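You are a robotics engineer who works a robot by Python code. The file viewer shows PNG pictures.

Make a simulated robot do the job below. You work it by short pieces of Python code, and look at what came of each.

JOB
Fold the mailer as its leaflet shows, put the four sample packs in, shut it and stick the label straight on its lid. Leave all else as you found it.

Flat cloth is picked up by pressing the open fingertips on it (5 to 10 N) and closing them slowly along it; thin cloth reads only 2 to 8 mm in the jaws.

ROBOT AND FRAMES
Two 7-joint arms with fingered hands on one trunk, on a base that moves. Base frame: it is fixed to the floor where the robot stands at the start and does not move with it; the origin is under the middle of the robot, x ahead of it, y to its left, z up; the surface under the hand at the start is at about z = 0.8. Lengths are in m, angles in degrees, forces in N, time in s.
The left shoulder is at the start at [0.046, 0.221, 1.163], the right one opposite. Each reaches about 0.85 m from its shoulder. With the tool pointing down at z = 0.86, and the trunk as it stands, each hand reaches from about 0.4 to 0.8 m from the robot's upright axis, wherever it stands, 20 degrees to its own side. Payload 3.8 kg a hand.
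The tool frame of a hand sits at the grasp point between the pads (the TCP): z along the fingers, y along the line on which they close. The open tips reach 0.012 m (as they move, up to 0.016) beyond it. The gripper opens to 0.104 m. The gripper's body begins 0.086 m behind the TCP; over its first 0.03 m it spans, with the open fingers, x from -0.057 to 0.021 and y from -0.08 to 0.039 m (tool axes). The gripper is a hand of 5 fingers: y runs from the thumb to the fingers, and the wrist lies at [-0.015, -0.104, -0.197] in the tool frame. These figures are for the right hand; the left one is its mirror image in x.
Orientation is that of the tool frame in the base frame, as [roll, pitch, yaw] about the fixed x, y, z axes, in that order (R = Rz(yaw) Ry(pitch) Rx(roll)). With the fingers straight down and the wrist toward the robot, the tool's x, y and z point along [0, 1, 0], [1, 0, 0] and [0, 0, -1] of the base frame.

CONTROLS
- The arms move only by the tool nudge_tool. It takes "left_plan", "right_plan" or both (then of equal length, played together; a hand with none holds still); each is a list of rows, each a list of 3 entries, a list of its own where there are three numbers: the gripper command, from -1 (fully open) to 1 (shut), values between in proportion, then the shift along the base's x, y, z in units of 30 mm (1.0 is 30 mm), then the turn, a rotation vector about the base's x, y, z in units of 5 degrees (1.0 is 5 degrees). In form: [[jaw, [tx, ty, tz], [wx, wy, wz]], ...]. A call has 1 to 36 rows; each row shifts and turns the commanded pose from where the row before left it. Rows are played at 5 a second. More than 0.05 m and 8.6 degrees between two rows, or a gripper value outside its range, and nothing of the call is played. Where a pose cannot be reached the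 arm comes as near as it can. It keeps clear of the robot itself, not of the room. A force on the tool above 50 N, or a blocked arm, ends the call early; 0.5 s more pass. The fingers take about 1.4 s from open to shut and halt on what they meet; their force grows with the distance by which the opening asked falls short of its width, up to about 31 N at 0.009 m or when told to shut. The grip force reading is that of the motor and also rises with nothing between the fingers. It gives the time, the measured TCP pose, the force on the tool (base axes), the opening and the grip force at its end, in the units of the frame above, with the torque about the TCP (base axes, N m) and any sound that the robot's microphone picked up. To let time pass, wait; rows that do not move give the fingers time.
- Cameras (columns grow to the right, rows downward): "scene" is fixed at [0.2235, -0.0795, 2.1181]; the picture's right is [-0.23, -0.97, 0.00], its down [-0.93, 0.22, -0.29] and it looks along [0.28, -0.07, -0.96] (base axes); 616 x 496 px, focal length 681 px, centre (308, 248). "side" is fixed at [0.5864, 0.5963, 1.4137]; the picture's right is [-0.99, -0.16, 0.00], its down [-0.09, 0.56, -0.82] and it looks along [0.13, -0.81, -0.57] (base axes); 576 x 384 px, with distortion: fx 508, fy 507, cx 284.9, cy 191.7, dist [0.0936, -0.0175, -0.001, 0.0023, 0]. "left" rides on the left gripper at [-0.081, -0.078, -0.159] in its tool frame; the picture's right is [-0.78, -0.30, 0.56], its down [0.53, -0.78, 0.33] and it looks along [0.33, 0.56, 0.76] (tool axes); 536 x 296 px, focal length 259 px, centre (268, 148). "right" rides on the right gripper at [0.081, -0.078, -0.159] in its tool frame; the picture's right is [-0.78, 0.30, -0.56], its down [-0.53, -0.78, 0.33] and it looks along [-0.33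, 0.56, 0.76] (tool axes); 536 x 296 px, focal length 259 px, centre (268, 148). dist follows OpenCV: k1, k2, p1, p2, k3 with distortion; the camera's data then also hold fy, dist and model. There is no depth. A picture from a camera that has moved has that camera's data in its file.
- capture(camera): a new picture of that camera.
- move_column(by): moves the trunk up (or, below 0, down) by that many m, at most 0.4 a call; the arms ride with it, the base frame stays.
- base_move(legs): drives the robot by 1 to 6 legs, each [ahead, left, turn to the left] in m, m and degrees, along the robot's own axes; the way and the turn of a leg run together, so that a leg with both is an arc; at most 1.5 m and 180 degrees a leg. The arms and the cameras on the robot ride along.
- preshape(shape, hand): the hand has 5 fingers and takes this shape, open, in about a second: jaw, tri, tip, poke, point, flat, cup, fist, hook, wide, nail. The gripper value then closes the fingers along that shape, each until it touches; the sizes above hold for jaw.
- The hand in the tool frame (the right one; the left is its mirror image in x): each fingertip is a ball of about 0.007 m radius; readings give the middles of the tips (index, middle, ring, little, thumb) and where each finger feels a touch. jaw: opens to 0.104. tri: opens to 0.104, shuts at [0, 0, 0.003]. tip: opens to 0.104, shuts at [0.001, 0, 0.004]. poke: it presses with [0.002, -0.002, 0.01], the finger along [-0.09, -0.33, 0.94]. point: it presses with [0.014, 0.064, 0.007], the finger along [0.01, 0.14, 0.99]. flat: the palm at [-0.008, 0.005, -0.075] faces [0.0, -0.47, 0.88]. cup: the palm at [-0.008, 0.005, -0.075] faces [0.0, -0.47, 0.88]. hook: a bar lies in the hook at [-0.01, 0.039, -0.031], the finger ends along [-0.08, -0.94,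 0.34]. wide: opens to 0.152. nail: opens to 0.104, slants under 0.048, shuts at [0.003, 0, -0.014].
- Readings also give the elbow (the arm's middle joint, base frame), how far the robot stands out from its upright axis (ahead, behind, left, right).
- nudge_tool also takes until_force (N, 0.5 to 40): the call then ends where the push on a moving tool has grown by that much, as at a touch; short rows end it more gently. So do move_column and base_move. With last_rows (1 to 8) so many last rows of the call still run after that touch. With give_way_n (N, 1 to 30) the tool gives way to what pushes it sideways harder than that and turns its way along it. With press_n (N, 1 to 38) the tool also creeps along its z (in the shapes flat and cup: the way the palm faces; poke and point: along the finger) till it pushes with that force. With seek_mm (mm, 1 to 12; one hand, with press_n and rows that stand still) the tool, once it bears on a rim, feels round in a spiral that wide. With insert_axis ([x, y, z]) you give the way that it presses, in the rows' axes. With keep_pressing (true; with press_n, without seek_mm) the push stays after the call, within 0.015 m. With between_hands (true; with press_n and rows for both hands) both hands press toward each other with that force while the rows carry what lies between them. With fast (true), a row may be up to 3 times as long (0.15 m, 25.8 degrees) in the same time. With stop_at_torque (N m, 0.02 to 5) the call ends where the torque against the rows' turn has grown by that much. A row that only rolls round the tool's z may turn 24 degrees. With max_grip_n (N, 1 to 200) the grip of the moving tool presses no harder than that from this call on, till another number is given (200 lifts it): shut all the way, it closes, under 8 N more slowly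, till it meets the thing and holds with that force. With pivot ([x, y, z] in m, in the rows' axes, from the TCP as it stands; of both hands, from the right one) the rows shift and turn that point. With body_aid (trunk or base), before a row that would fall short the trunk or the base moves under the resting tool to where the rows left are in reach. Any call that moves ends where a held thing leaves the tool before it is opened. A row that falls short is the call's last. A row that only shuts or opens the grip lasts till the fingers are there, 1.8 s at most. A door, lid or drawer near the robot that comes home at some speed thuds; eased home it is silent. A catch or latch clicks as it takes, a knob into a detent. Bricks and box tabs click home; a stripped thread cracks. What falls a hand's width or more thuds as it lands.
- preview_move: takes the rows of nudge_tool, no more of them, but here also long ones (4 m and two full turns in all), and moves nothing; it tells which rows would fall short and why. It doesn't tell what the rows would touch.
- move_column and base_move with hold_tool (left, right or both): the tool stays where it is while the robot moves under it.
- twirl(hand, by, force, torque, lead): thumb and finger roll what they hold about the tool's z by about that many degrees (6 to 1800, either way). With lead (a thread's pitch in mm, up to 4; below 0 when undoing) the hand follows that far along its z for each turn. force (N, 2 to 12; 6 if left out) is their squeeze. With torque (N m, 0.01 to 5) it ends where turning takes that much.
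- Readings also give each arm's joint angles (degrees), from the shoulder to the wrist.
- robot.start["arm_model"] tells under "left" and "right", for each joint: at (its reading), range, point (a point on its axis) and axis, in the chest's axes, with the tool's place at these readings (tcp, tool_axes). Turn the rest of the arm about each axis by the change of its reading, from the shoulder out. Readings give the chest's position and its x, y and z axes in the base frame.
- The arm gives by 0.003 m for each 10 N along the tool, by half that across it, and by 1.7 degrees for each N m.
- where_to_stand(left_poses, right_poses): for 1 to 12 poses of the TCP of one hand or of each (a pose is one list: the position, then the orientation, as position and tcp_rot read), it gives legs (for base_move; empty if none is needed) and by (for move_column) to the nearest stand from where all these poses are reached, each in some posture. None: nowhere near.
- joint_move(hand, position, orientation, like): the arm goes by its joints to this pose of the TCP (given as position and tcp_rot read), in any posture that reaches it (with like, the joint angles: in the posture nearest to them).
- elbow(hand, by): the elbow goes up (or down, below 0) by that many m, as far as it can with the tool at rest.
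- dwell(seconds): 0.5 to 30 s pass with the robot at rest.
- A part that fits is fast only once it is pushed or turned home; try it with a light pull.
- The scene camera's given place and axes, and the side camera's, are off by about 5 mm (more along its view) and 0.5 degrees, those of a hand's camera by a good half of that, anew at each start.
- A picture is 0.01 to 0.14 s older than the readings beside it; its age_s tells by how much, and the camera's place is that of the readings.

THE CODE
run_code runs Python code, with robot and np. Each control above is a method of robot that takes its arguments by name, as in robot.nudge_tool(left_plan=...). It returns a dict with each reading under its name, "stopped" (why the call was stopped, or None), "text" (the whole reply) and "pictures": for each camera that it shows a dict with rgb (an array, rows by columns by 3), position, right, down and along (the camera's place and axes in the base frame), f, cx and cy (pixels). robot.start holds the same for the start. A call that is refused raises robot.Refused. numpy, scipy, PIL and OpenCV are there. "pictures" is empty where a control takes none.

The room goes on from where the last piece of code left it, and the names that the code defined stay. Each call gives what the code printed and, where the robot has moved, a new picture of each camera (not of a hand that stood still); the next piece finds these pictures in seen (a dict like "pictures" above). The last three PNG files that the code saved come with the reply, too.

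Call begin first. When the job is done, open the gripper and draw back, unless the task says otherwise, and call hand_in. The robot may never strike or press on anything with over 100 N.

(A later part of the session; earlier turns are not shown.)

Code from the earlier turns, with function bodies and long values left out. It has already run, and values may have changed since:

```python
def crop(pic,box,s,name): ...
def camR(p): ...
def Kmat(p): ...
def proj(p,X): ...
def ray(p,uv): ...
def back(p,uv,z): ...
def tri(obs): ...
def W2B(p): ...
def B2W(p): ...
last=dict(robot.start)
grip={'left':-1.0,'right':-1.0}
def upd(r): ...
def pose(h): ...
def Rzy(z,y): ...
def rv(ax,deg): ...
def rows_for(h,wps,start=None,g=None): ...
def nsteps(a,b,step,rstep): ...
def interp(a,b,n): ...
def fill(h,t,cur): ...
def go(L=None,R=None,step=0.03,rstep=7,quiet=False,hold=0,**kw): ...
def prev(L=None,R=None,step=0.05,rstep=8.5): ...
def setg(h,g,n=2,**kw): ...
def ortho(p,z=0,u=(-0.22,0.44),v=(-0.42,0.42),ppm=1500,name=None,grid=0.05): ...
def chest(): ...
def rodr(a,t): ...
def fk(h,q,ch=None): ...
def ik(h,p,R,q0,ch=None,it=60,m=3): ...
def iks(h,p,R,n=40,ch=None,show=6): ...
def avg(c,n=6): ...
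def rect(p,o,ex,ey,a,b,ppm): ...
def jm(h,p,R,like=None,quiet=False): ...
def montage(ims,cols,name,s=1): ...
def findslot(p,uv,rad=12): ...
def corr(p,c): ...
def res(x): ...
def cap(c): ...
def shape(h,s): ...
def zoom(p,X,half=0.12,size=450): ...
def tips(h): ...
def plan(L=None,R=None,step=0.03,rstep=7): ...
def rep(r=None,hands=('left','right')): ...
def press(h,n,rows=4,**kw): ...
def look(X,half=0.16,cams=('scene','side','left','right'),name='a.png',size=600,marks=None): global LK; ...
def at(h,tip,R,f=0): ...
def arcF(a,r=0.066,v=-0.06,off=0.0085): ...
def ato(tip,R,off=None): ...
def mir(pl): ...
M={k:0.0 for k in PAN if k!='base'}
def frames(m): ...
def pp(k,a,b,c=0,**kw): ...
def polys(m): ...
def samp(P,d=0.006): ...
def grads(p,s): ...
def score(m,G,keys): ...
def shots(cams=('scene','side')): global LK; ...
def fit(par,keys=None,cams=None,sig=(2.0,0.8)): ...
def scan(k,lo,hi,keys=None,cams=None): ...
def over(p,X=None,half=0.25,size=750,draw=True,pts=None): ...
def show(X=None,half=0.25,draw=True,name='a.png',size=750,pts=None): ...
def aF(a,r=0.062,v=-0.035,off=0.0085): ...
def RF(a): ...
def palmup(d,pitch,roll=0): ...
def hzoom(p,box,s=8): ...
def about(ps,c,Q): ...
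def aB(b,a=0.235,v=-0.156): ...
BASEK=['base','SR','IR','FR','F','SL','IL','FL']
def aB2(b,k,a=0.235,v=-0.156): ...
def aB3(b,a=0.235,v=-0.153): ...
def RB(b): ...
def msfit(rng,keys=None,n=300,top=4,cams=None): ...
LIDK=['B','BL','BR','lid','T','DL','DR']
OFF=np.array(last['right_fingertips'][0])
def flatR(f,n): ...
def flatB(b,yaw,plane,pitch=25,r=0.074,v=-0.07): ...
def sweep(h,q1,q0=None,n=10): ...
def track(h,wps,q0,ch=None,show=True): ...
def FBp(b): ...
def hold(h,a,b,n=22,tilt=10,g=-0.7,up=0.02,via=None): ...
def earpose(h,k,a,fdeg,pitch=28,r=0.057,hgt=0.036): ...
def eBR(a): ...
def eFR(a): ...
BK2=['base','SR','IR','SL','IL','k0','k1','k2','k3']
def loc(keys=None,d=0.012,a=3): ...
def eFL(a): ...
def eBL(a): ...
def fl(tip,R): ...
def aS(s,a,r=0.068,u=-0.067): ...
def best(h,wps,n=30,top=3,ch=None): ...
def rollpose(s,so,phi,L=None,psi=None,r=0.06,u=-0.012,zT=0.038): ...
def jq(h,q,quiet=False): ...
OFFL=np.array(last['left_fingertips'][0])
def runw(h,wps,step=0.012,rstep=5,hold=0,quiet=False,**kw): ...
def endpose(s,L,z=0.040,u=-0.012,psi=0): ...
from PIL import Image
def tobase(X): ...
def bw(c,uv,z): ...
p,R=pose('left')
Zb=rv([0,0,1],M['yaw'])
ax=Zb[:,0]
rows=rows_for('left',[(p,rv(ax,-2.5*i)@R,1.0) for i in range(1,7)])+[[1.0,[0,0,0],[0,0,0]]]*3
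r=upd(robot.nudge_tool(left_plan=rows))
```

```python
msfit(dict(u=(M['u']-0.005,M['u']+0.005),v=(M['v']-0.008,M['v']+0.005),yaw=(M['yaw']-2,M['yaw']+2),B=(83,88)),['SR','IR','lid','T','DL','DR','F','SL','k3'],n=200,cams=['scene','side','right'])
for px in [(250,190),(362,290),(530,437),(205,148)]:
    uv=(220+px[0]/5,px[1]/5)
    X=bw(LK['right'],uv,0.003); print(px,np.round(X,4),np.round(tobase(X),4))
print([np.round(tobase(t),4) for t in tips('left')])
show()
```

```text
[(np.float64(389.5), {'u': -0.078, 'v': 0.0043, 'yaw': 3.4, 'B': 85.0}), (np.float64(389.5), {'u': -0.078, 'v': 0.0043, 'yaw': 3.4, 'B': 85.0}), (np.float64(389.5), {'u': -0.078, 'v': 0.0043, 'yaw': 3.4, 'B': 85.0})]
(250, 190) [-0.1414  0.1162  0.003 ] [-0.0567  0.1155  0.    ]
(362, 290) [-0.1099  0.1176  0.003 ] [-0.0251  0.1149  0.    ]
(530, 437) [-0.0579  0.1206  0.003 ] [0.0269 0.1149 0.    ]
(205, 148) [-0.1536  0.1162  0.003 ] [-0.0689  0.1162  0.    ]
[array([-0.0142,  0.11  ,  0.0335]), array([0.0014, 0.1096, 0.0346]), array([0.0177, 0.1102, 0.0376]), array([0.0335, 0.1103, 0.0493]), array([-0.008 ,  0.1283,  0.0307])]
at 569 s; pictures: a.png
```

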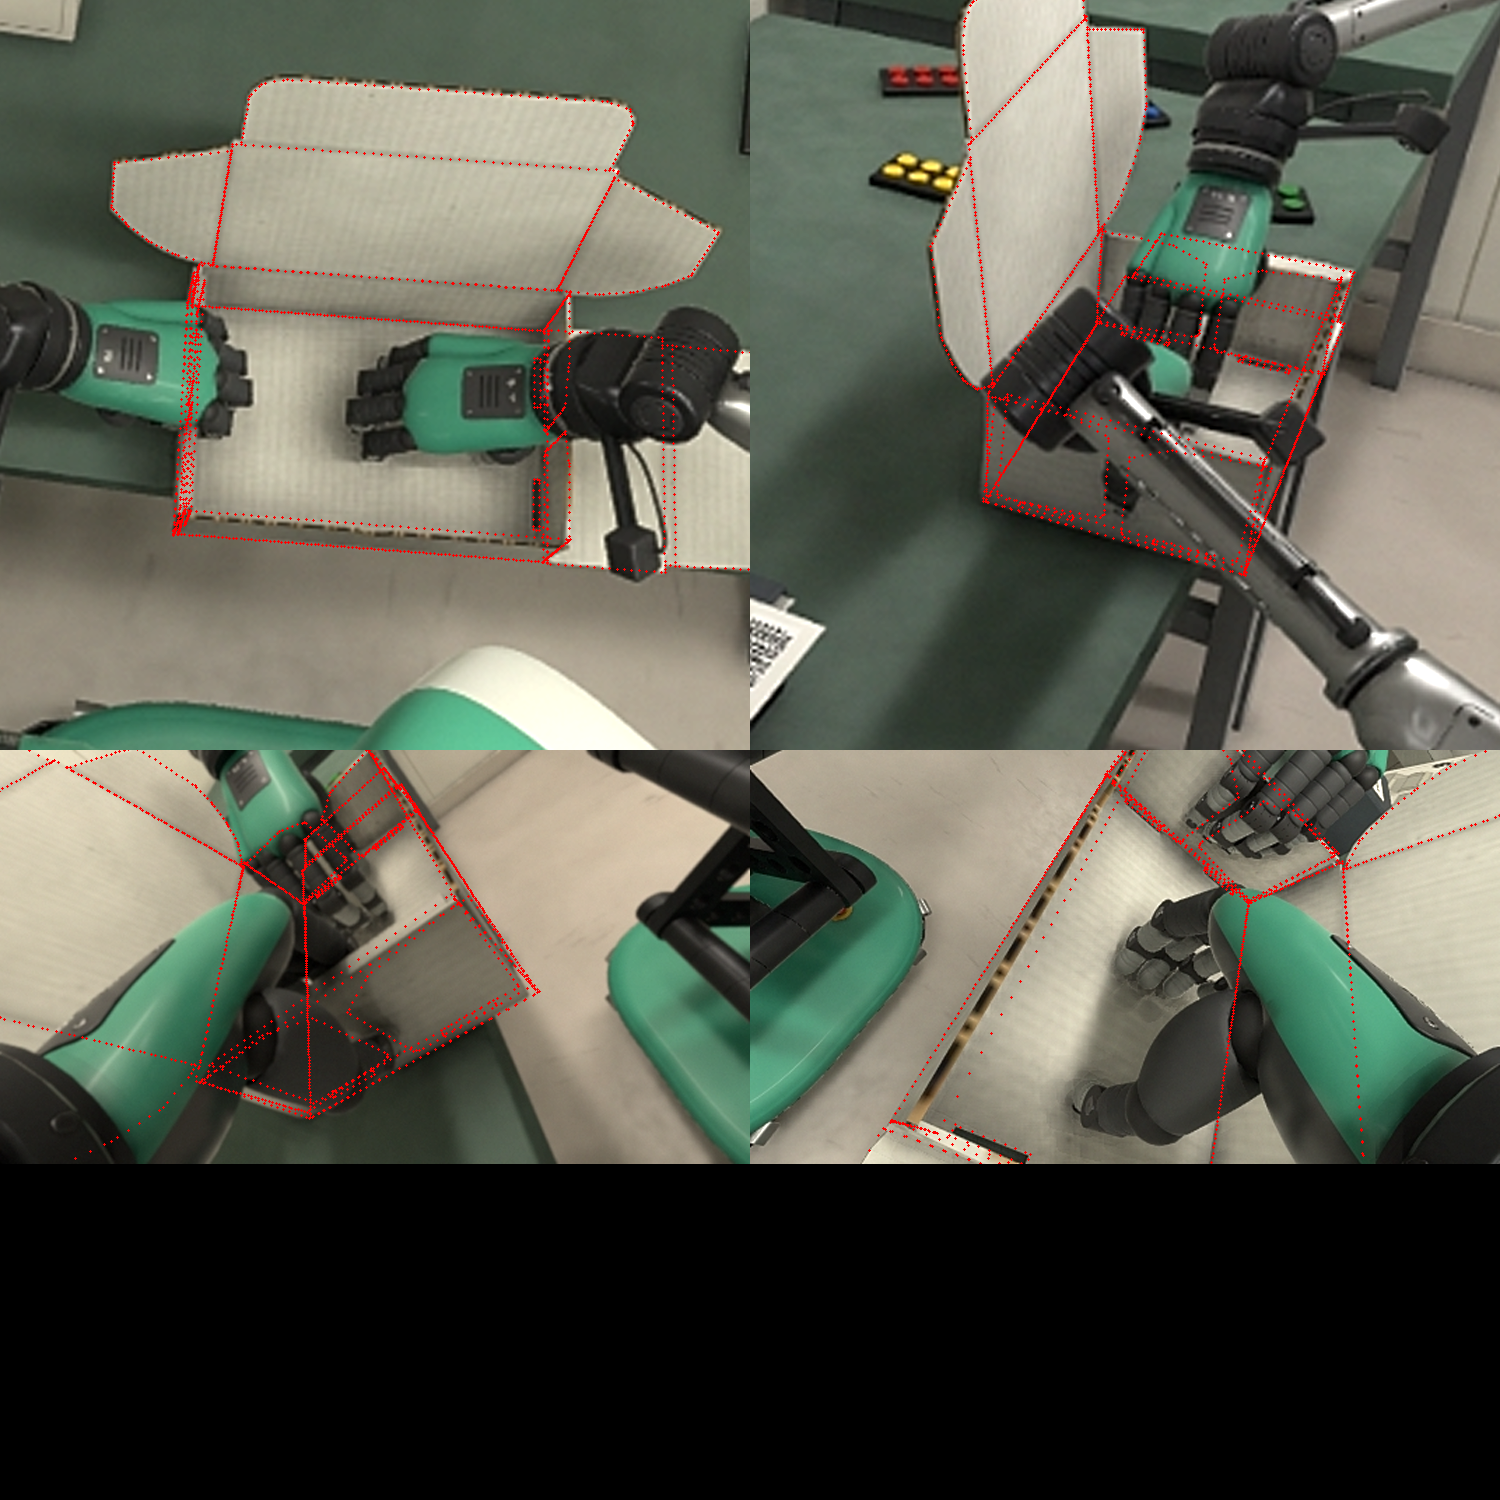

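```python
p,R=pose('left')
rows=rows_for('left',[(p+[0,min(i,2)*0.0006,-0.0002*i],rv(ax,2.5*i)@R,1.0) for i in range(1,8)])+[[1.0,[0,0,0],[0,0,0]]]*3
r=upd(robot.nudge_tool(left_plan=rows)); rep(r,('left',)); print(r['left_torque'])
shots(('left','right'))
Image.fromarray(LK['right']['rgb']).crop((220,0,420,140)).resize((1000,700),Image.BICUBIC).save('z1.png')
```

```text
> left_touch: [[-0.0076, 0.0052, 0.0038], [0.011, 0.0049, 0.0013], [0.0263, 0.0034, -0.0008], -, [0.0005, -0.0051, 0.0012]]
  > right_still pressing with: 26
  > right_touch: [[0.01, 0.0399, 0.0111], [-0.0075, 0.038, 0.0114], -, -, [0.004, -0.0412, 0.0114]]
L p [-0.0924  0.1216  0.0358] idx [-0.0978  0.1126  0.0332] z [-0.    0.04 -1.  ] y [ 0.05 -1.   -0.04] Fm [-0.6  3.2  4.7] op 0.0108 gf 31.3 q [ 21  45 -24 121  74 -83 -45]
[-0.06, 0.03, -0.05]
at 571 s; pictures: scene, left, side, z1.png
```

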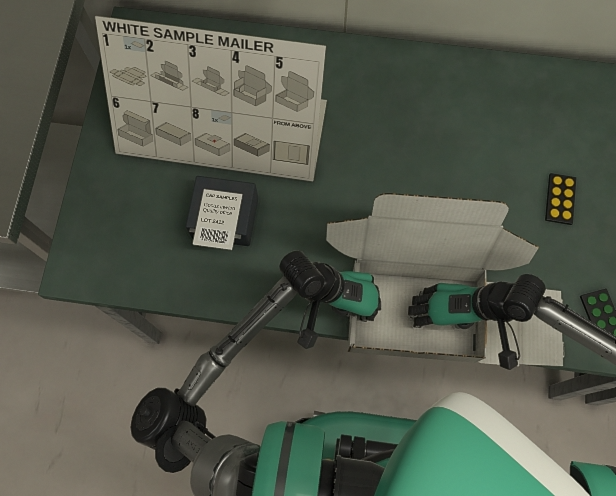

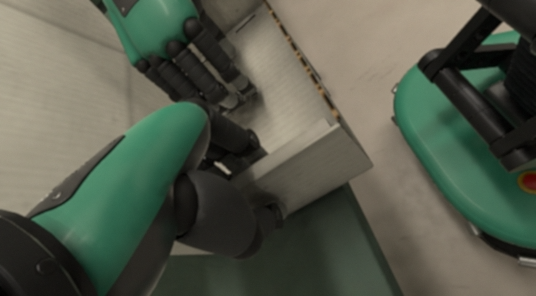

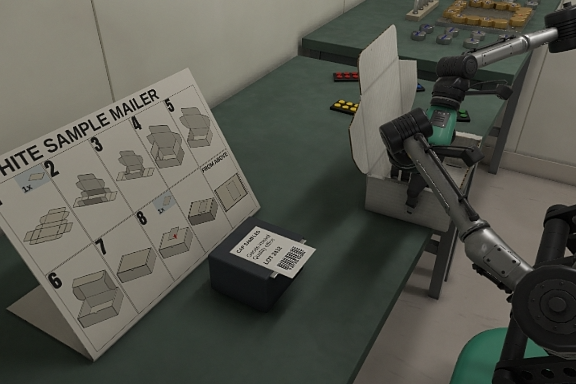

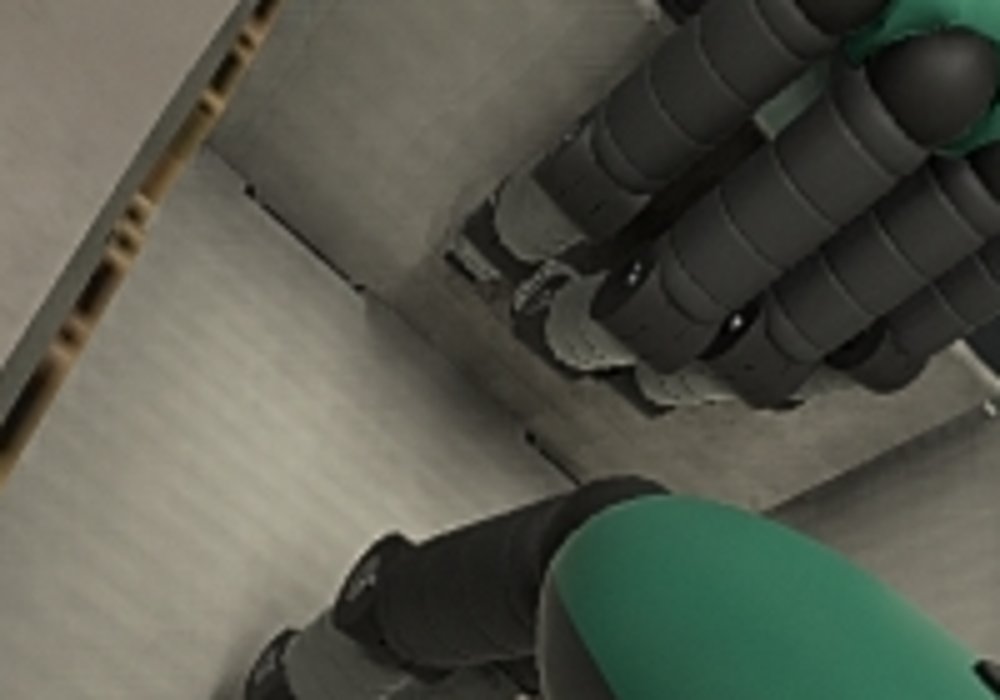

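```python
r=setg('left',0.3,n=5); print({k:v for k,v in r.items() if 'sound' in k.lower() or 'hear' in k.lower()}, list(r.keys()))
shots(('left','right'))
Image.fromarray(LK['right']['rgb']).crop((220,0,420,140)).resize((1000,700),Image.BICUBIC).save('z1.png')
```

```text
> right_still pressing with: 26
  > right_touch: [[0.0096, 0.0417, 0.0118], [-0.007, 0.0377, 0.0112], -, -, [0.0038, -0.0412, 0.011]]
  > heard: click, click
L p [-0.0925  0.121   0.0362] idx [-0.0975  0.0958  0.0304] z [-0.    0.05 -1.  ] y [ 0.05 -1.   -0.05] Fm [0.  0.4 0.1] op 0.0377 gf 0.1 q [ 21  45 -24 121  74 -83 -45]
{'heard': 'click, click'} ['stopped', 'text', 'clock', 'left_position', 'left_tcp_rot', 'left_contact_force', 'left_mean force', 'left_torque', 'left_opening', 'left_gripper_force', 'left_shape', 'left_fingertips', 'left_joint angles', 'left_elbow', 'right_position', 'right_tcp_rot', 'right_contact_force', 'right_mean force', 'right_still pressing with', 'right_torque', 'right_opening', 'right_gripper_force', 'right_shape', 'right_fingertips', 'right_touch', 'right_joint angles', 'right_elbow', "left joints allow a turn about the tool's z of", 'trunk travel left (down, up)', 'robot x, y, heading', 'stands out', 'chest position', 'chest axes', 'heard', 'pictures']
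at 574 s; pictures: scene, left, side, z1.png
```

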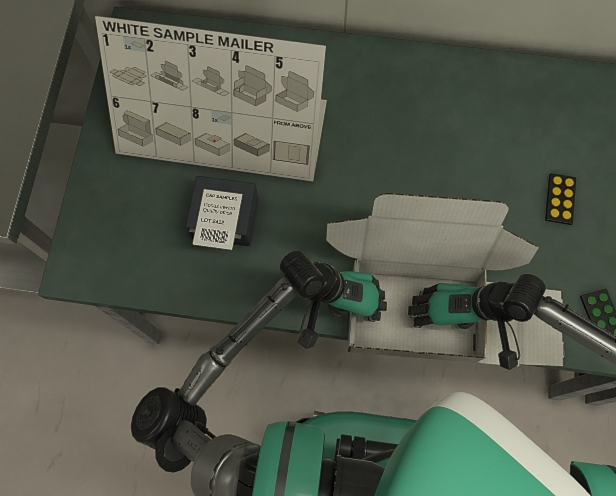

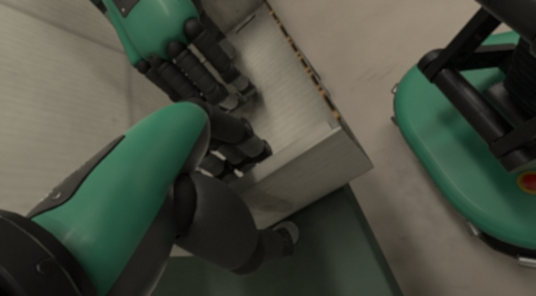

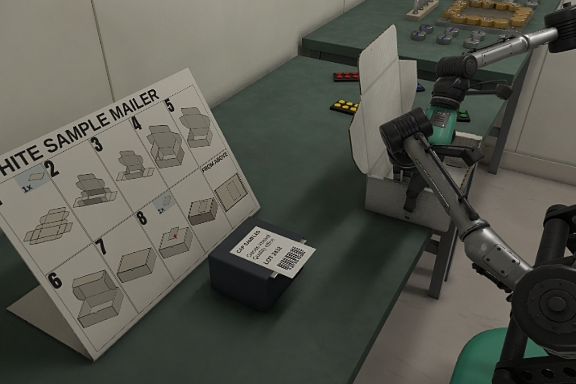

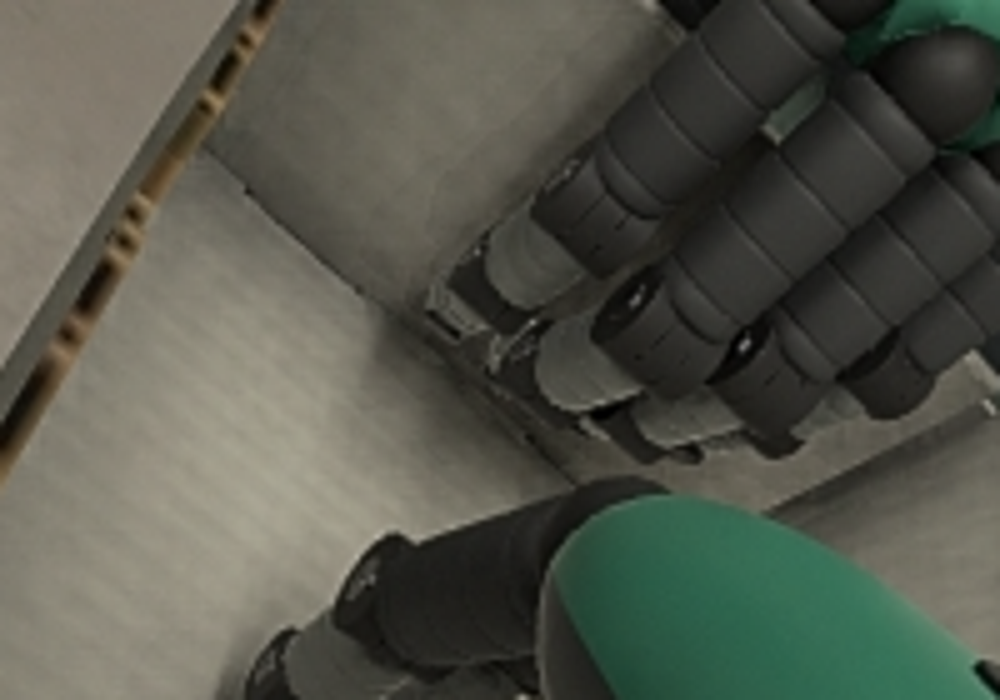

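```python
p,R=pose('right')
r=go(R=p+[0,0,0.01]); 
r=go(R=[p+[0,0,0.12],p+[-0.04,-0.16,0.14]])
shots(('scene','side'))
msfit(dict(u=(M['u']-0.005,M['u']+0.005),v=(M['v']-0.005,M['v']+0.005),yaw=(M['yaw']-2,M['yaw']+2),B=(83,88)),['SR','IR','lid','T','DL','DR','F','SL','k3'],n=150)
show()
```

```text
> right_touch: [[0.0097, 0.0417, 0.0111], [-0.007, 0.0392, 0.0121], -, -, [0.0026, -0.0429, 0.0109]]
R p [-0.086  -0.0454  0.014 ] idx [-0.0937 -0.0066  0.0101] z [ 0.01  0.   -1.  ] y [-0.05  1.   -0.  ] F [1.8 1.2 5.1] op 0.0625 gf 0.0 q [ 61  48 -75 114  84 -56 -36]
R p [-0.1307 -0.2072  0.1497] idx [-0.1384 -0.1684  0.1458] z [ 0.  0. -1.] y [-0.05  1.    0.  ] F [ 0.1 -0.1  0.1] op 0.0641 gf 0.1 q [ 63  84 -58 130 115 -67 -53]
[(np.float64(337.3), {'u': -0.0777, 'v': 0.0052, 'yaw': 3.4, 'B': 85.2}), (np.float64(337.3), {'u': -0.0777, 'v': 0.0052, 'yaw': 3.4, 'B': 85.1}), (np.float64(337.3), {'u': -0.0776, 'v': 0.0052, 'yaw': 3.4, 'B': 85.2})]
at 577 s; pictures: scene, right, side, a.png
```

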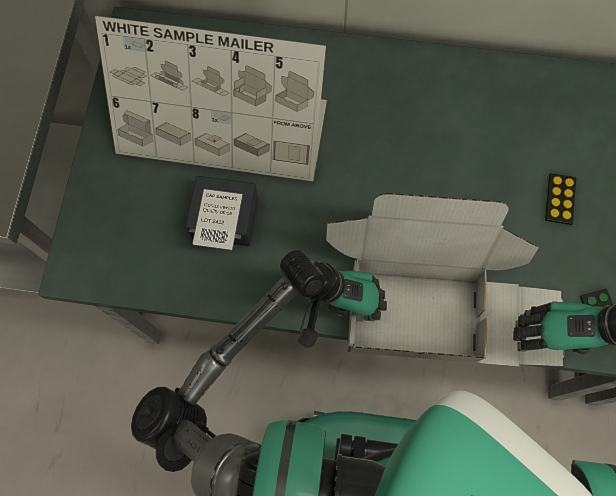

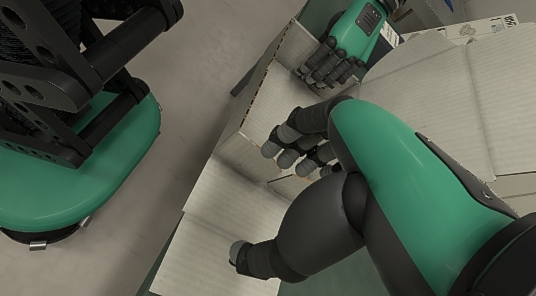

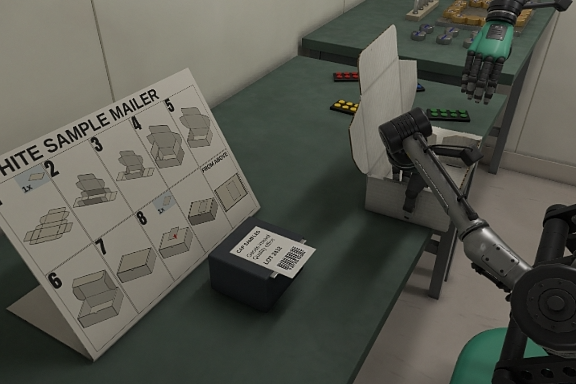

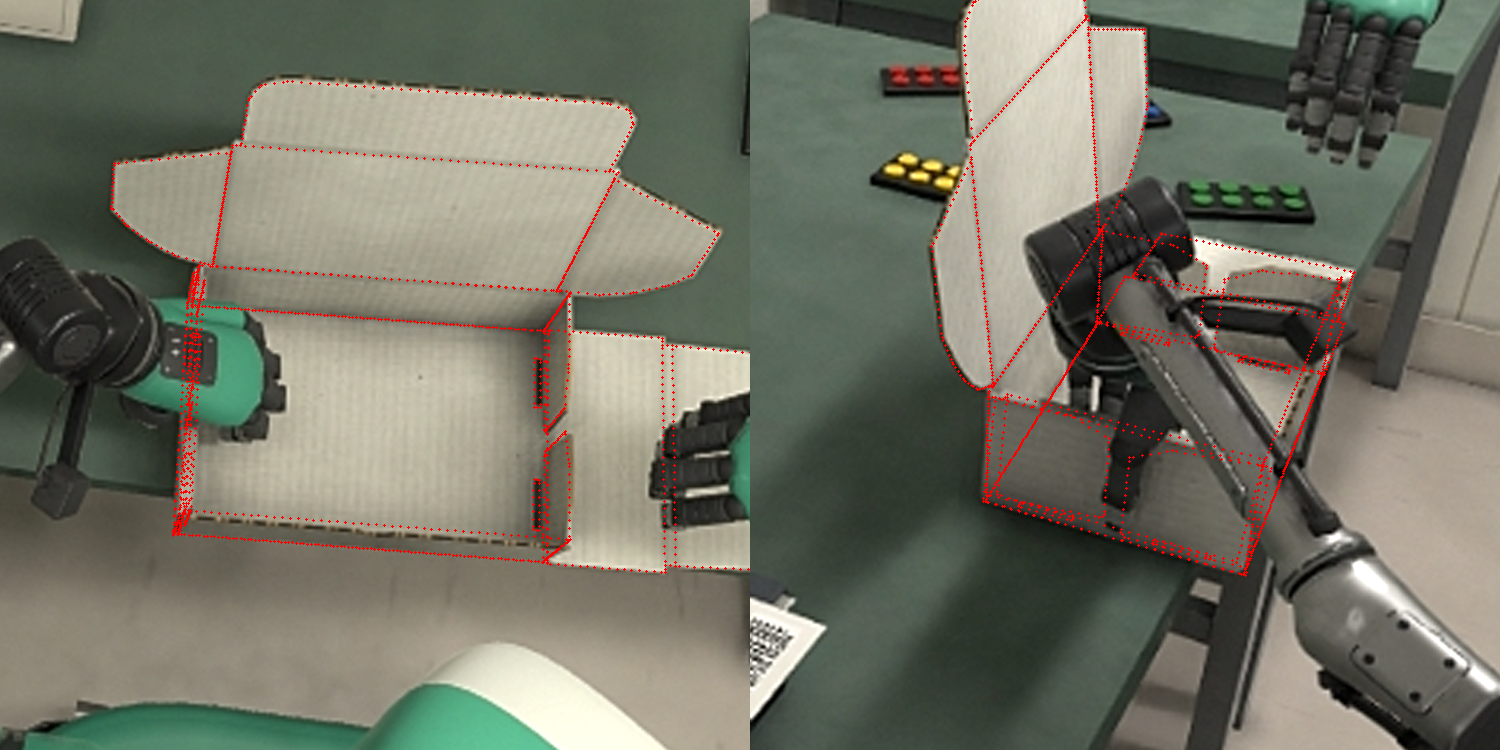

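```python
def movebox(h,u,v,yaw,step=0.01,rstep=1.5,**kw):
    p,R=pose(h); c=np.array([M['u'],M['v'],0]); n=int(max(2,np.ceil(np.hypot(u-M['u'],v-M['v'])/step),np.ceil(abs(yaw-M['yaw'])/rstep))); W=[]
    for i in range(1,n+1):
        s=i/n; Q=rv([0,0,1],(yaw-M['yaw'])*s); W.append((c+s*(np.array([u,v,0])-c)+Q@(p-c),Q@R))
    r=go(**{'L' if h=='left' else 'R':W},hold=2,**kw)
    if not r['stopped']: M.update(u=u,v=v,yaw=yaw)
    return r
p,R=pose('left'); Z=rv([0,0,1],M['yaw']); Rg=Z@Rzy([0,0,-1],[0,-1,0])
go(L=(pp('base',-0.012,0.1205,0.032),Rg),quiet=True)
setg('left',1.0,n=4,max_grip_n=15)
movebox('left',-0.080,0.015,-3.5,until_force=10)
shots(('scene','side'))
RK=['SR','IR','lid','T','DL','DR','F','SL','k3','k1']
loc(RK,0.008,3); show()
```

```text
> left_touch: [[-0.0057, 0.004, 0.0042], [0.0103, 0.0028, 0.0034], [0.0279, 0.0014, -0.0003], [0.042, 0.0014, -0.0119], [0.0003, -0.0059, 0.003]]
L p [-0.099   0.1246  0.0355] idx [-0.1038  0.1157  0.0317] z [-0.  0. -1.] y [ 0.06 -1.   -0.  ] Fm [ 0.  -0.2  0.3] op 0.0055 gf 15.1 q [ 17  46 -21 122  76 -81 -46]
  > left_touch: [[-0.0069, 0.004, 0.0039], [0.0102, 0.0013, 0.0021], [0.0268, 0.0006, -0.0002], -, [0.0005, -0.0063, 0.0031]]
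L p [-0.0855  0.1364  0.0366] idx [-0.0913  0.1281  0.0328] z [-0. -0. -1.] y [-0.06 -1.    0.  ] Fm [-0.1 -0.2  0.4] op 0.0052 gf 14.5 q [ 22  46 -22 117  81 -85 -55]
[(np.float64(352.6), {'u': -0.0657, 'v': 0.0202, 'yaw': 2.6}), (np.float64(352.6), {'u': -0.0657, 'v': 0.0202, 'yaw': 2.6}), (np.float64(352.6), {'u': -0.0657, 'v': 0.0202, 'yaw': 2.6})]
at 583 s; pictures: scene, left, side, a.png
```

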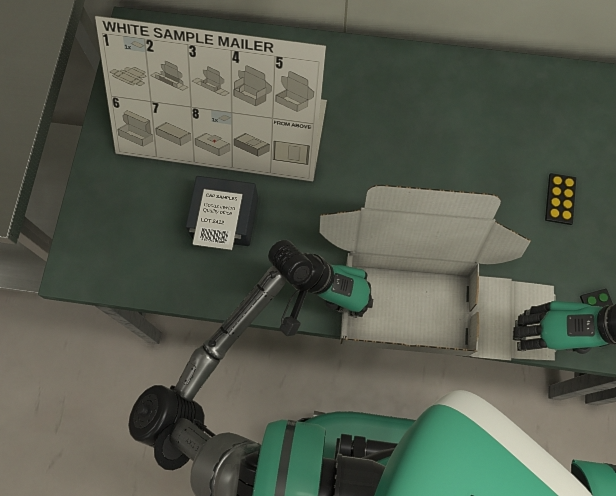

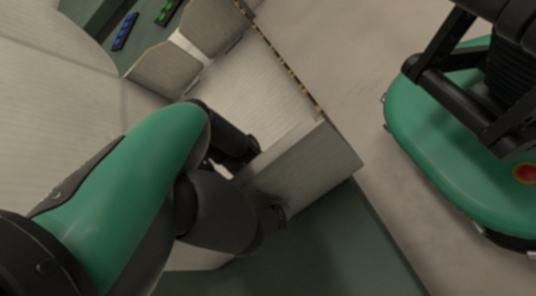

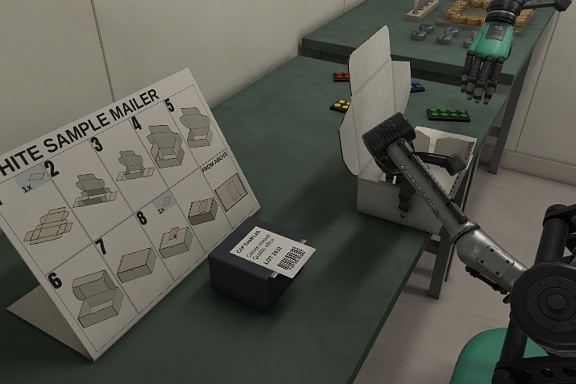

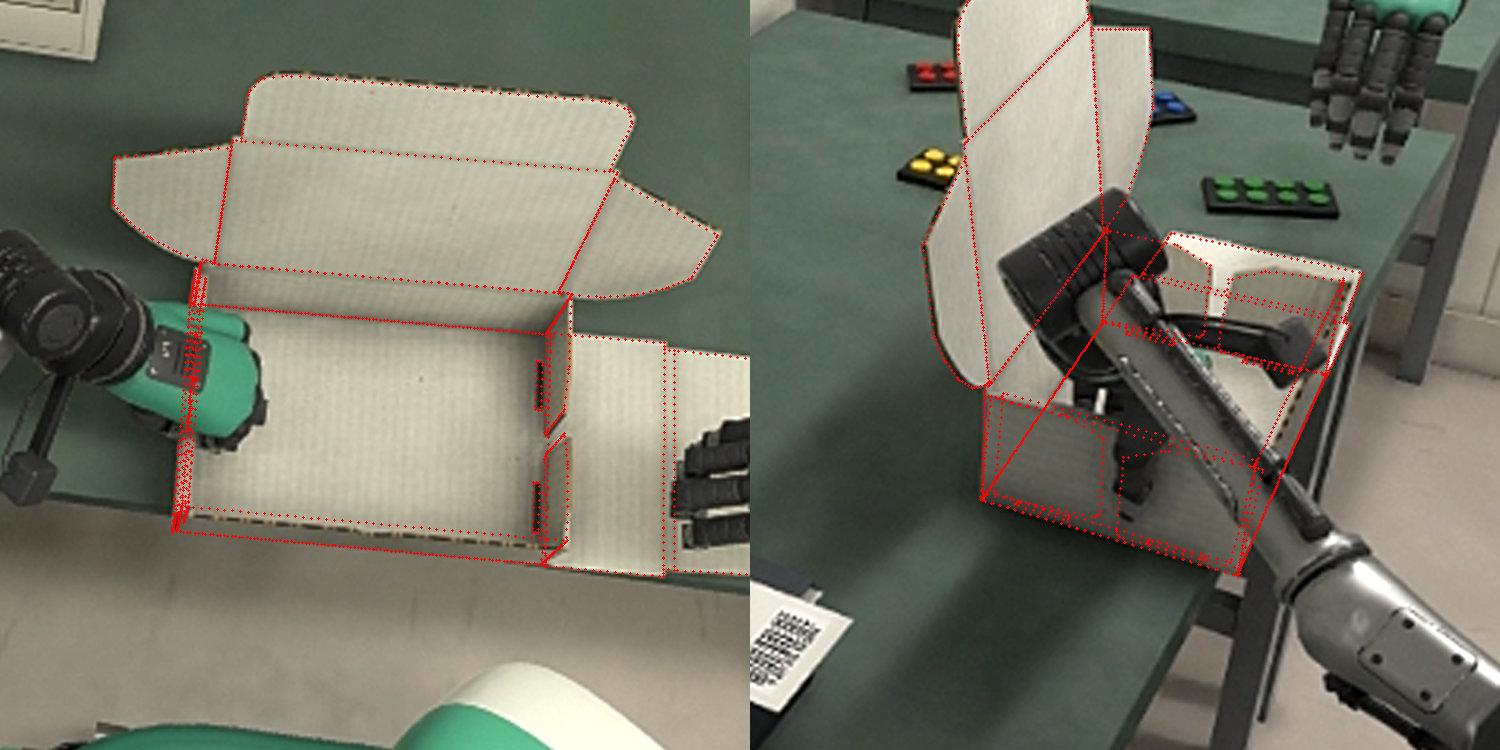

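```python
p,R=pose('left')
go(L=[(p,rv([0,0,1],-a)@R) for a in (1.5,3,4.5,6,7.5)],hold=2,until_force=10)
shots(('scene','side'))
M.update(u=-0.078,yaw=-2); loc(RK,0.015,5); show()
```

```text
> left_touch: [[-0.0056, 0.0043, 0.0037], [0.0106, 0.0015, 0.0017], [0.0271, 0.0004, 0.0001], -, [0.0015, -0.0056, 0.002]]
L p [-0.0869  0.1362  0.0354] idx [-0.0936  0.1289  0.031 ] z [-0.   -0.01 -1.  ] y [-0.19 -0.98  0.01] Fm [ 0.2 -0.  -0.1] op 0.0062 gf 14.7 q [ 24  44 -24 114  83 -88 -61]
[(np.float64(343.0), {'u': -0.0796, 'v': 0.018, 'yaw': -3.4}), (np.float64(343.0), {'u': -0.0796, 'v': 0.018, 'yaw': -3.4}), (np.float64(343.0), {'u': -0.0795, 'v': 0.018, 'yaw': -3.4})]
at 584 s; pictures: scene, left, side, a.png
```

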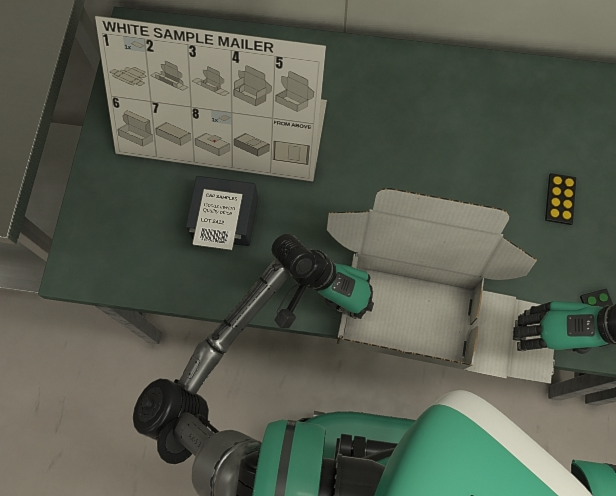

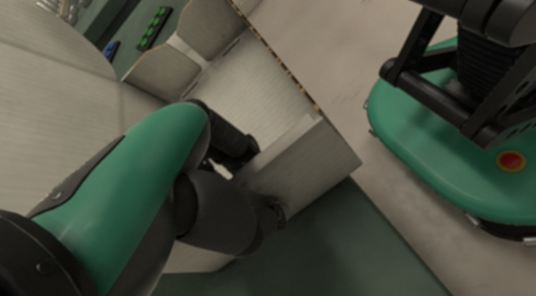

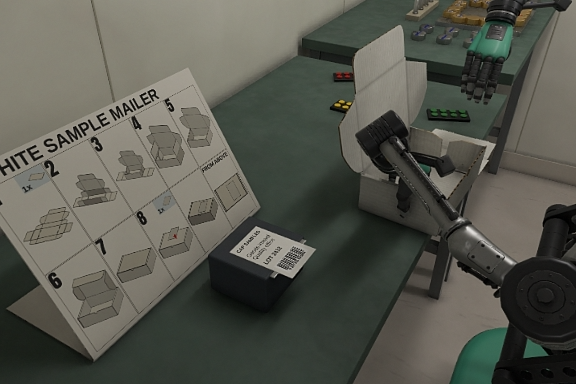

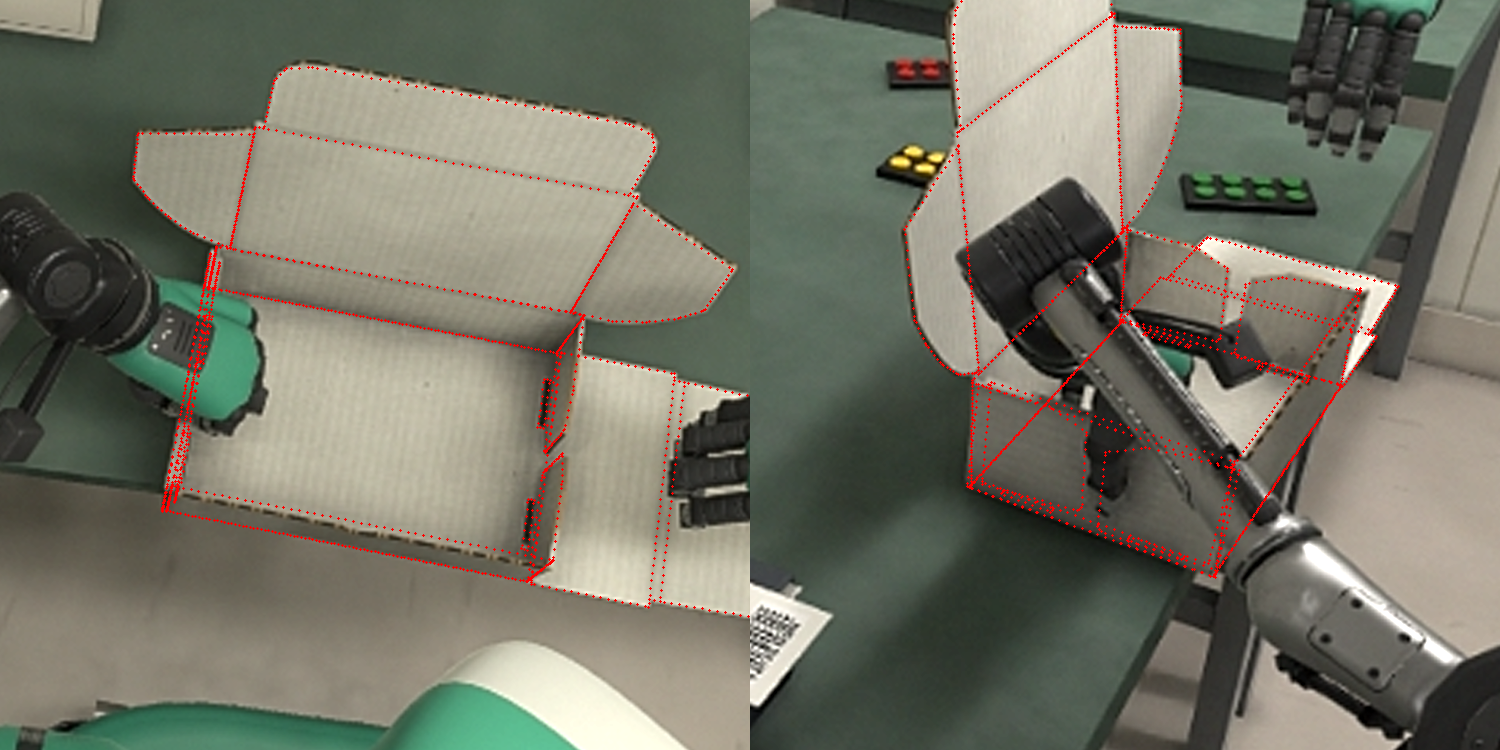

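```python
setg('left',0.2,n=3,max_grip_n=200)
p,R=pose('left')
go(L=p+[0,0,0.075],quiet=True)
hold('left',-0.004,0.045,n=26,tilt=0,g=-0.25,up=0,via=[pp('base',-0.004,0.045,0.11)])
Z=rv([0,0,1],M['yaw']); RSR=Z@Rzy([0,1,0],[1,0,0]); print(OFF,OFFL)
W0=rollpose(-1,45,0,0.10,45)[0]
A0=ato(aS(-1,0)+[0,0,-0.02],RSR,OFF); print(A0[0],aS(-1,0))
pre=[(np.array([-0.17,-0.29,0.15]),W0[1]),(np.array([-0.25,-0.29,0.09]),RSR),(A0[0]+[-0.03,0,0.05],RSR),(A0[0]+[-0.03,0,0],RSR),A0,ato(aS(-1,45),RSR,OFF),ato(aS(-1,92),RSR,OFF)]
q=track('right',pre,last['right_joint angles'])
o=best('right',pre[3:])
```

```text
L p [-0.0867  0.1359  0.0355] idx [-0.0973  0.1101  0.0324] z [-0.   -0.01 -1.  ] y [-0.19 -0.98  0.01] Fm [ 0.3 -0.2  0.2] op 0.0407 gf 0.0 q [ 25  44 -25 114  83 -89 -61]
  > left_still pressing with: 26
  > left_touch: [[-0.0099, 0.042, 0.0124], [0.0079, 0.0384, 0.0127], -, -, [-0.0036, -0.0471, 0.0111]]
L p [-0.081   0.0613  0.0138] idx [-0.0896  0.0229  0.0102] z [ 0. -0. -1.] y [-0.06 -1.    0.  ] Fm [-1.   1.4 21.4] op 0.0654 gf 0.1 q [ 28  37 -35 113  72 -81 -49]
[ 0.0229  0.0617 -0.002 ] [-0.0144  0.0629  0.0003]
[-0.2194 -0.1645 -0.0484] [-0.1579 -0.1702 -0.0055]
[ 119  109 -132  112  160  -77 -105] err 0.0001 el [-0.48 -0.52  0.31]
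[ 110  142 -144  119  161  -62  -37] err 0.0183 el [-0.63 -0.43  0.29]
[  94  126 -144  135  161  -34  -43] err 0.1168 el [-0.58 -0.48  0.35]
[  93  121 -144  132  161  -30  -43] err 0.1486 el [-0.55 -0.5   0.35]
[  96  117 -144  132  161  -27  -39] err 0.1502 el [-0.54 -0.5   0.34]
[  98  123 -144  137  161  -29  -39] err 0.1102 el [-0.56 -0.49  0.34]
[  99  118 -144  141  161  -24  -36] err 0.1127 el [-0.54 -0.5   0.33]
worst margin -150.2
  m 20 [  9  69 -84 100  44  62  75] -> [ 12  77 -79 124  55  46  64] elbow z 0.23
  m 20 [-32  56 -30 100  13  52  96] -> [-39  61 -21 124  21  33  90] elbow z 0.2
  m 19 [-41  13  10 100 130 -65 -40] -> [-47  13   5 124 120 -50 -26] elbow z 0.14
at 593 s; pictures: scene, left, side
```

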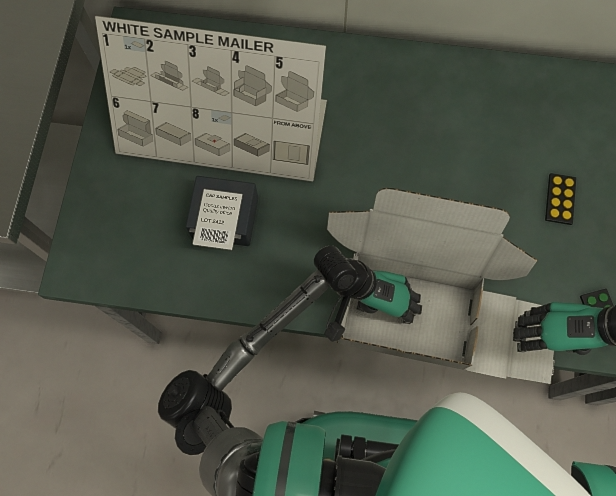

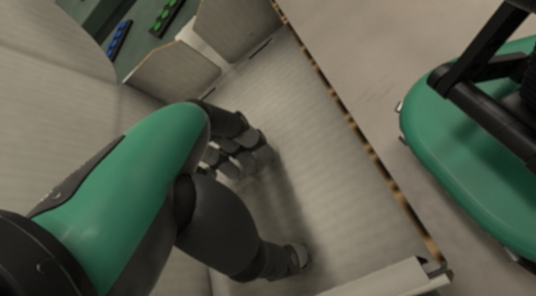

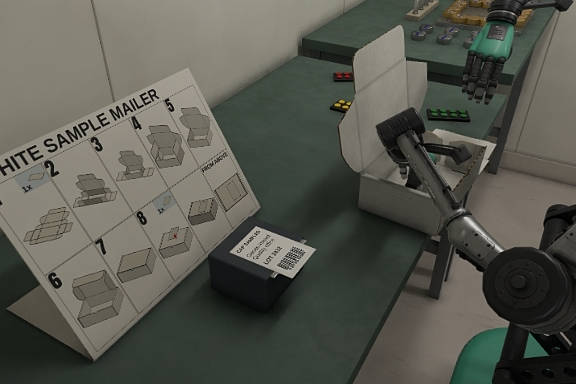

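```python
q1,e=ik('right',np.array([-0.17,-0.27,0.17]),W0[1],[-12,45,25,105,130,-100,-85]); print(np.round(q1),e)
sweep('right',q1)
q2,e=ik('right',np.array([-0.25,-0.26,0.09]),RSR,[-46,22,25,111,138,-70,-25]); print(np.round(q2),e)
sweep('right',q2,q1)
q=track('right',pre[2:],q2)
```

```text
[-19.  42.  33. 117. 133. -92. -74.] 2.4203971276019717e-05
0.0 tip [-0.14 -0.17  0.15] tcp [-0.13 -0.21  0.15] cam [-0.21 -0.29  0.31] wr [-0.11 -0.31  0.35] el [-0.36 -0.52  0.34]
0.1 tip [-0.14 -0.15  0.15] tcp [-0.13 -0.19  0.16] cam [-0.2  -0.28  0.31] wr [-0.1  -0.3   0.35] el [-0.35 -0.52  0.33]
0.2 tip [-0.15 -0.13  0.16] tcp [-0.14 -0.17  0.16] cam [-0.2  -0.28  0.31] wr [-0.1  -0.3   0.35] el [-0.34 -0.51  0.31]
0.3 tip [-0.15 -0.12  0.18] tcp [-0.14 -0.16  0.17] cam [-0.19 -0.29  0.31] wr [-0.09 -0.3   0.34] el [-0.34 -0.51  0.28]
0.4 tip [-0.15 -0.12  0.19] tcp [-0.14 -0.16  0.18] cam [-0.19 -0.29  0.31] wr [-0.09 -0.31  0.33] el [-0.34 -0.5   0.26]
0.5 tip [-0.16 -0.12  0.2 ] tcp [-0.14 -0.16  0.18] cam [-0.19 -0.31  0.3 ] wr [-0.09 -0.32  0.33] el [-0.35 -0.49  0.24]
0.6 tip [-0.15 -0.13  0.2 ] tcp [-0.14 -0.17  0.19] cam [-0.19 -0.33  0.29] wr [-0.09 -0.35  0.31] el [-0.37 -0.48  0.21]
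0.7 tip [-0.15 -0.15  0.21] tcp [-0.14 -0.18  0.19] cam [-0.2  -0.35  0.28] wr [-0.1  -0.37  0.3 ] el [-0.39 -0.47  0.19]
0.8 tip [-0.16 -0.17  0.21] tcp [-0.15 -0.21  0.19] cam [-0.21 -0.37  0.26] wr [-0.11 -0.41  0.28] el [-0.42 -0.46  0.18]
0.9 tip [-0.16 -0.2   0.2 ] tcp [-0.15 -0.24  0.18] cam [-0.23 -0.4   0.24] wr [-0.13 -0.45  0.26] el [-0.45 -0.45  0.17]
1.0 tip [-0.17 -0.24  0.19] tcp [-0.17 -0.27  0.17] cam [-0.26 -0.43  0.23] wr [-0.17 -0.48  0.24] el [-0.49 -0.44  0.17]
[-55.  19.  32. 120. 139. -68. -23.] 2.9584698460985606e-05
0.0 tip [-0.17 -0.24  0.19] tcp [-0.17 -0.27  0.17] cam [-0.26 -0.43  0.23] wr [-0.17 -0.48  0.24] el [-0.49 -0.44  0.17]
0.1 tip [-0.18 -0.24  0.19] tcp [-0.18 -0.26  0.16] cam [-0.27 -0.42  0.22] wr [-0.18 -0.48  0.21] el [-0.5  -0.43  0.16]
0.2 tip [-0.18 -0.23  0.18] tcp [-0.19 -0.26  0.15] cam [-0.28 -0.42  0.21] wr [-0.2  -0.48  0.19] el [-0.52 -0.42  0.16]
0.3 tip [-0.18 -0.23  0.17] tcp [-0.19 -0.26  0.14] cam [-0.29 -0.41  0.21] wr [-0.21 -0.48  0.17] el [-0.54 -0.42  0.16]
0.4 tip [-0.18 -0.23  0.16] tcp [-0.2  -0.25  0.13] cam [-0.3  -0.41  0.21] wr [-0.23 -0.47  0.15] el [-0.55 -0.41  0.17]
0.5 tip [-0.19 -0.23  0.15] tcp [-0.21 -0.25  0.13] cam [-0.3  -0.41  0.2 ] wr [-0.25 -0.47  0.13] el [-0.57 -0.4   0.17]
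0.6 tip [-0.19 -0.23  0.14] tcp [-0.22 -0.25  0.12] cam [-0.31 -0.41  0.2 ] wr [-0.27 -0.47  0.12] el [-0.59 -0.39  0.18]
0.7 tip [-0.19 -0.24  0.13] tcp [-0.23 -0.25  0.11] cam [-0.31 -0.41  0.19] wr [-0.29 -0.46  0.1 ] el [-0.6  -0.38  0.18]
0.8 tip [-0.2  -0.24  0.12] tcp [-0.23 -0.25  0.11] cam [-0.32 -0.41  0.18] wr [-0.32 -0.46  0.09] el [-0.62 -0.37  0.19]
0.9 tip [-0.2  -0.25  0.11] tcp [-0.24 -0.26  0.1 ] cam [-0.33 -0.41  0.18] wr [-0.34 -0.46  0.08] el [-0.63 -0.36  0.2 ]
1.0 tip [-0.21 -0.26  0.1 ] tcp [-0.25 -0.26  0.09] cam [-0.34 -0.41  0.17] wr [-0.37 -0.45  0.07] el [-0.65 -0.35  0.21]
[-45   3  18 112 119 -70 -29] err 0.0000 el [-0.63 -0.26  0.16]
[-38   2  18 100 118 -73 -34] err 0.0001 el [-0.61 -0.26  0.14]
[-34   3  17  99 117 -71 -32] err 0.0000 el [-0.59 -0.26  0.12]
[-42   3  17 116 115 -66 -23] err 0.0000 el [-0.62 -0.26  0.15]
[-45   0  11 124 109 -60 -20] err 0.0001 el [-0.63 -0.24  0.16]
worst margin 14.7
at 593 s; pictures: none, as the robot has not moved
```

```python
jq('right',q1)
q2,e=ik('right',np.array([-0.25,-0.26,0.09]),RSR,[-50,35,20,120,150,-70,-25]); print(np.round(q2),e)
jq('right',q2)
shape('right','point'); grip['right']=1.0 if grip['left']>5 else -1.0
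OFF=np.array(last['right_fingertips'][0]); print(OFF)
A0=ato(aS(-1,0)+[0,0,-0.015],RSR,OFF)
go(R=[(A0[0]+[-0.035,0,0.06],RSR),(A0[0]+[-0.035,0,0],RSR)],until_force=8)
shots(('scene','side','right')); loc(RK,0.004,1); show(pts=[aS(-1,0)])
```

```text
> left_still pressing with: 26
  > left_touch: [[-0.0105, 0.0417, 0.0118], [0.0077, 0.0387, 0.012], -, -, [-0.0041, -0.0469, 0.0111]]
R p [-0.1701 -0.2699  0.1704] idx [-0.1743 -0.2392  0.1953] z [ 0.04  0.71 -0.71] y [0.04 0.71 0.71] F [ 0.4  0.5 -0.5] op 0.0641 gf 0.0 q [-22  46  33 117 136 -90 -77]
[-60.  27.  30. 120. 148. -63. -30.] 1.7411742300590376e-06
  > left_still pressing with: 26
  > left_touch: [[-0.0093, 0.042, 0.0109], [0.0081, 0.0382, 0.0111], -, -, [-0.0037, -0.0468, 0.0113]]
R p [-0.2485 -0.2597  0.0891] idx [-0.2092 -0.2582  0.0948] z [0.06 1.   0.01] y [ 1.   -0.06 -0.  ] F [-0.6  0.7 -0.5] op 0.0641 gf 0.0 q [-56  20  32 120 140 -68 -23]
[ 0.0137  0.065  -0.001 ]
  > left_still pressing with: 26
  > left_touch: [[-0.0097, 0.042, 0.0112], [0.0079, 0.0383, 0.0121], -, -, [-0.0039, -0.0469, 0.0106]]
R p [-0.2603 -0.1673 -0.034 ] idx [-0.1984 -0.1709 -0.0199] z [0.06 1.   0.  ] y [ 1.   -0.06 -0.  ] F [-0.4  0.8 -1.1] op 0.0961 gf 0.2 q [-44  11  13 104 128 -66 -38]
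[(np.float64(466.3), {'u': -0.0792, 'v': 0.0174, 'yaw': -3.7}), (np.float64(466.3), {'u': -0.0792, 'v': 0.0173, 'yaw': -3.7}), (np.float64(466.3), {'u': -0.0792, 'v': 0.0174, 'yaw': -3.7})]
at 608 s; pictures: scene, right, side, a.png
```

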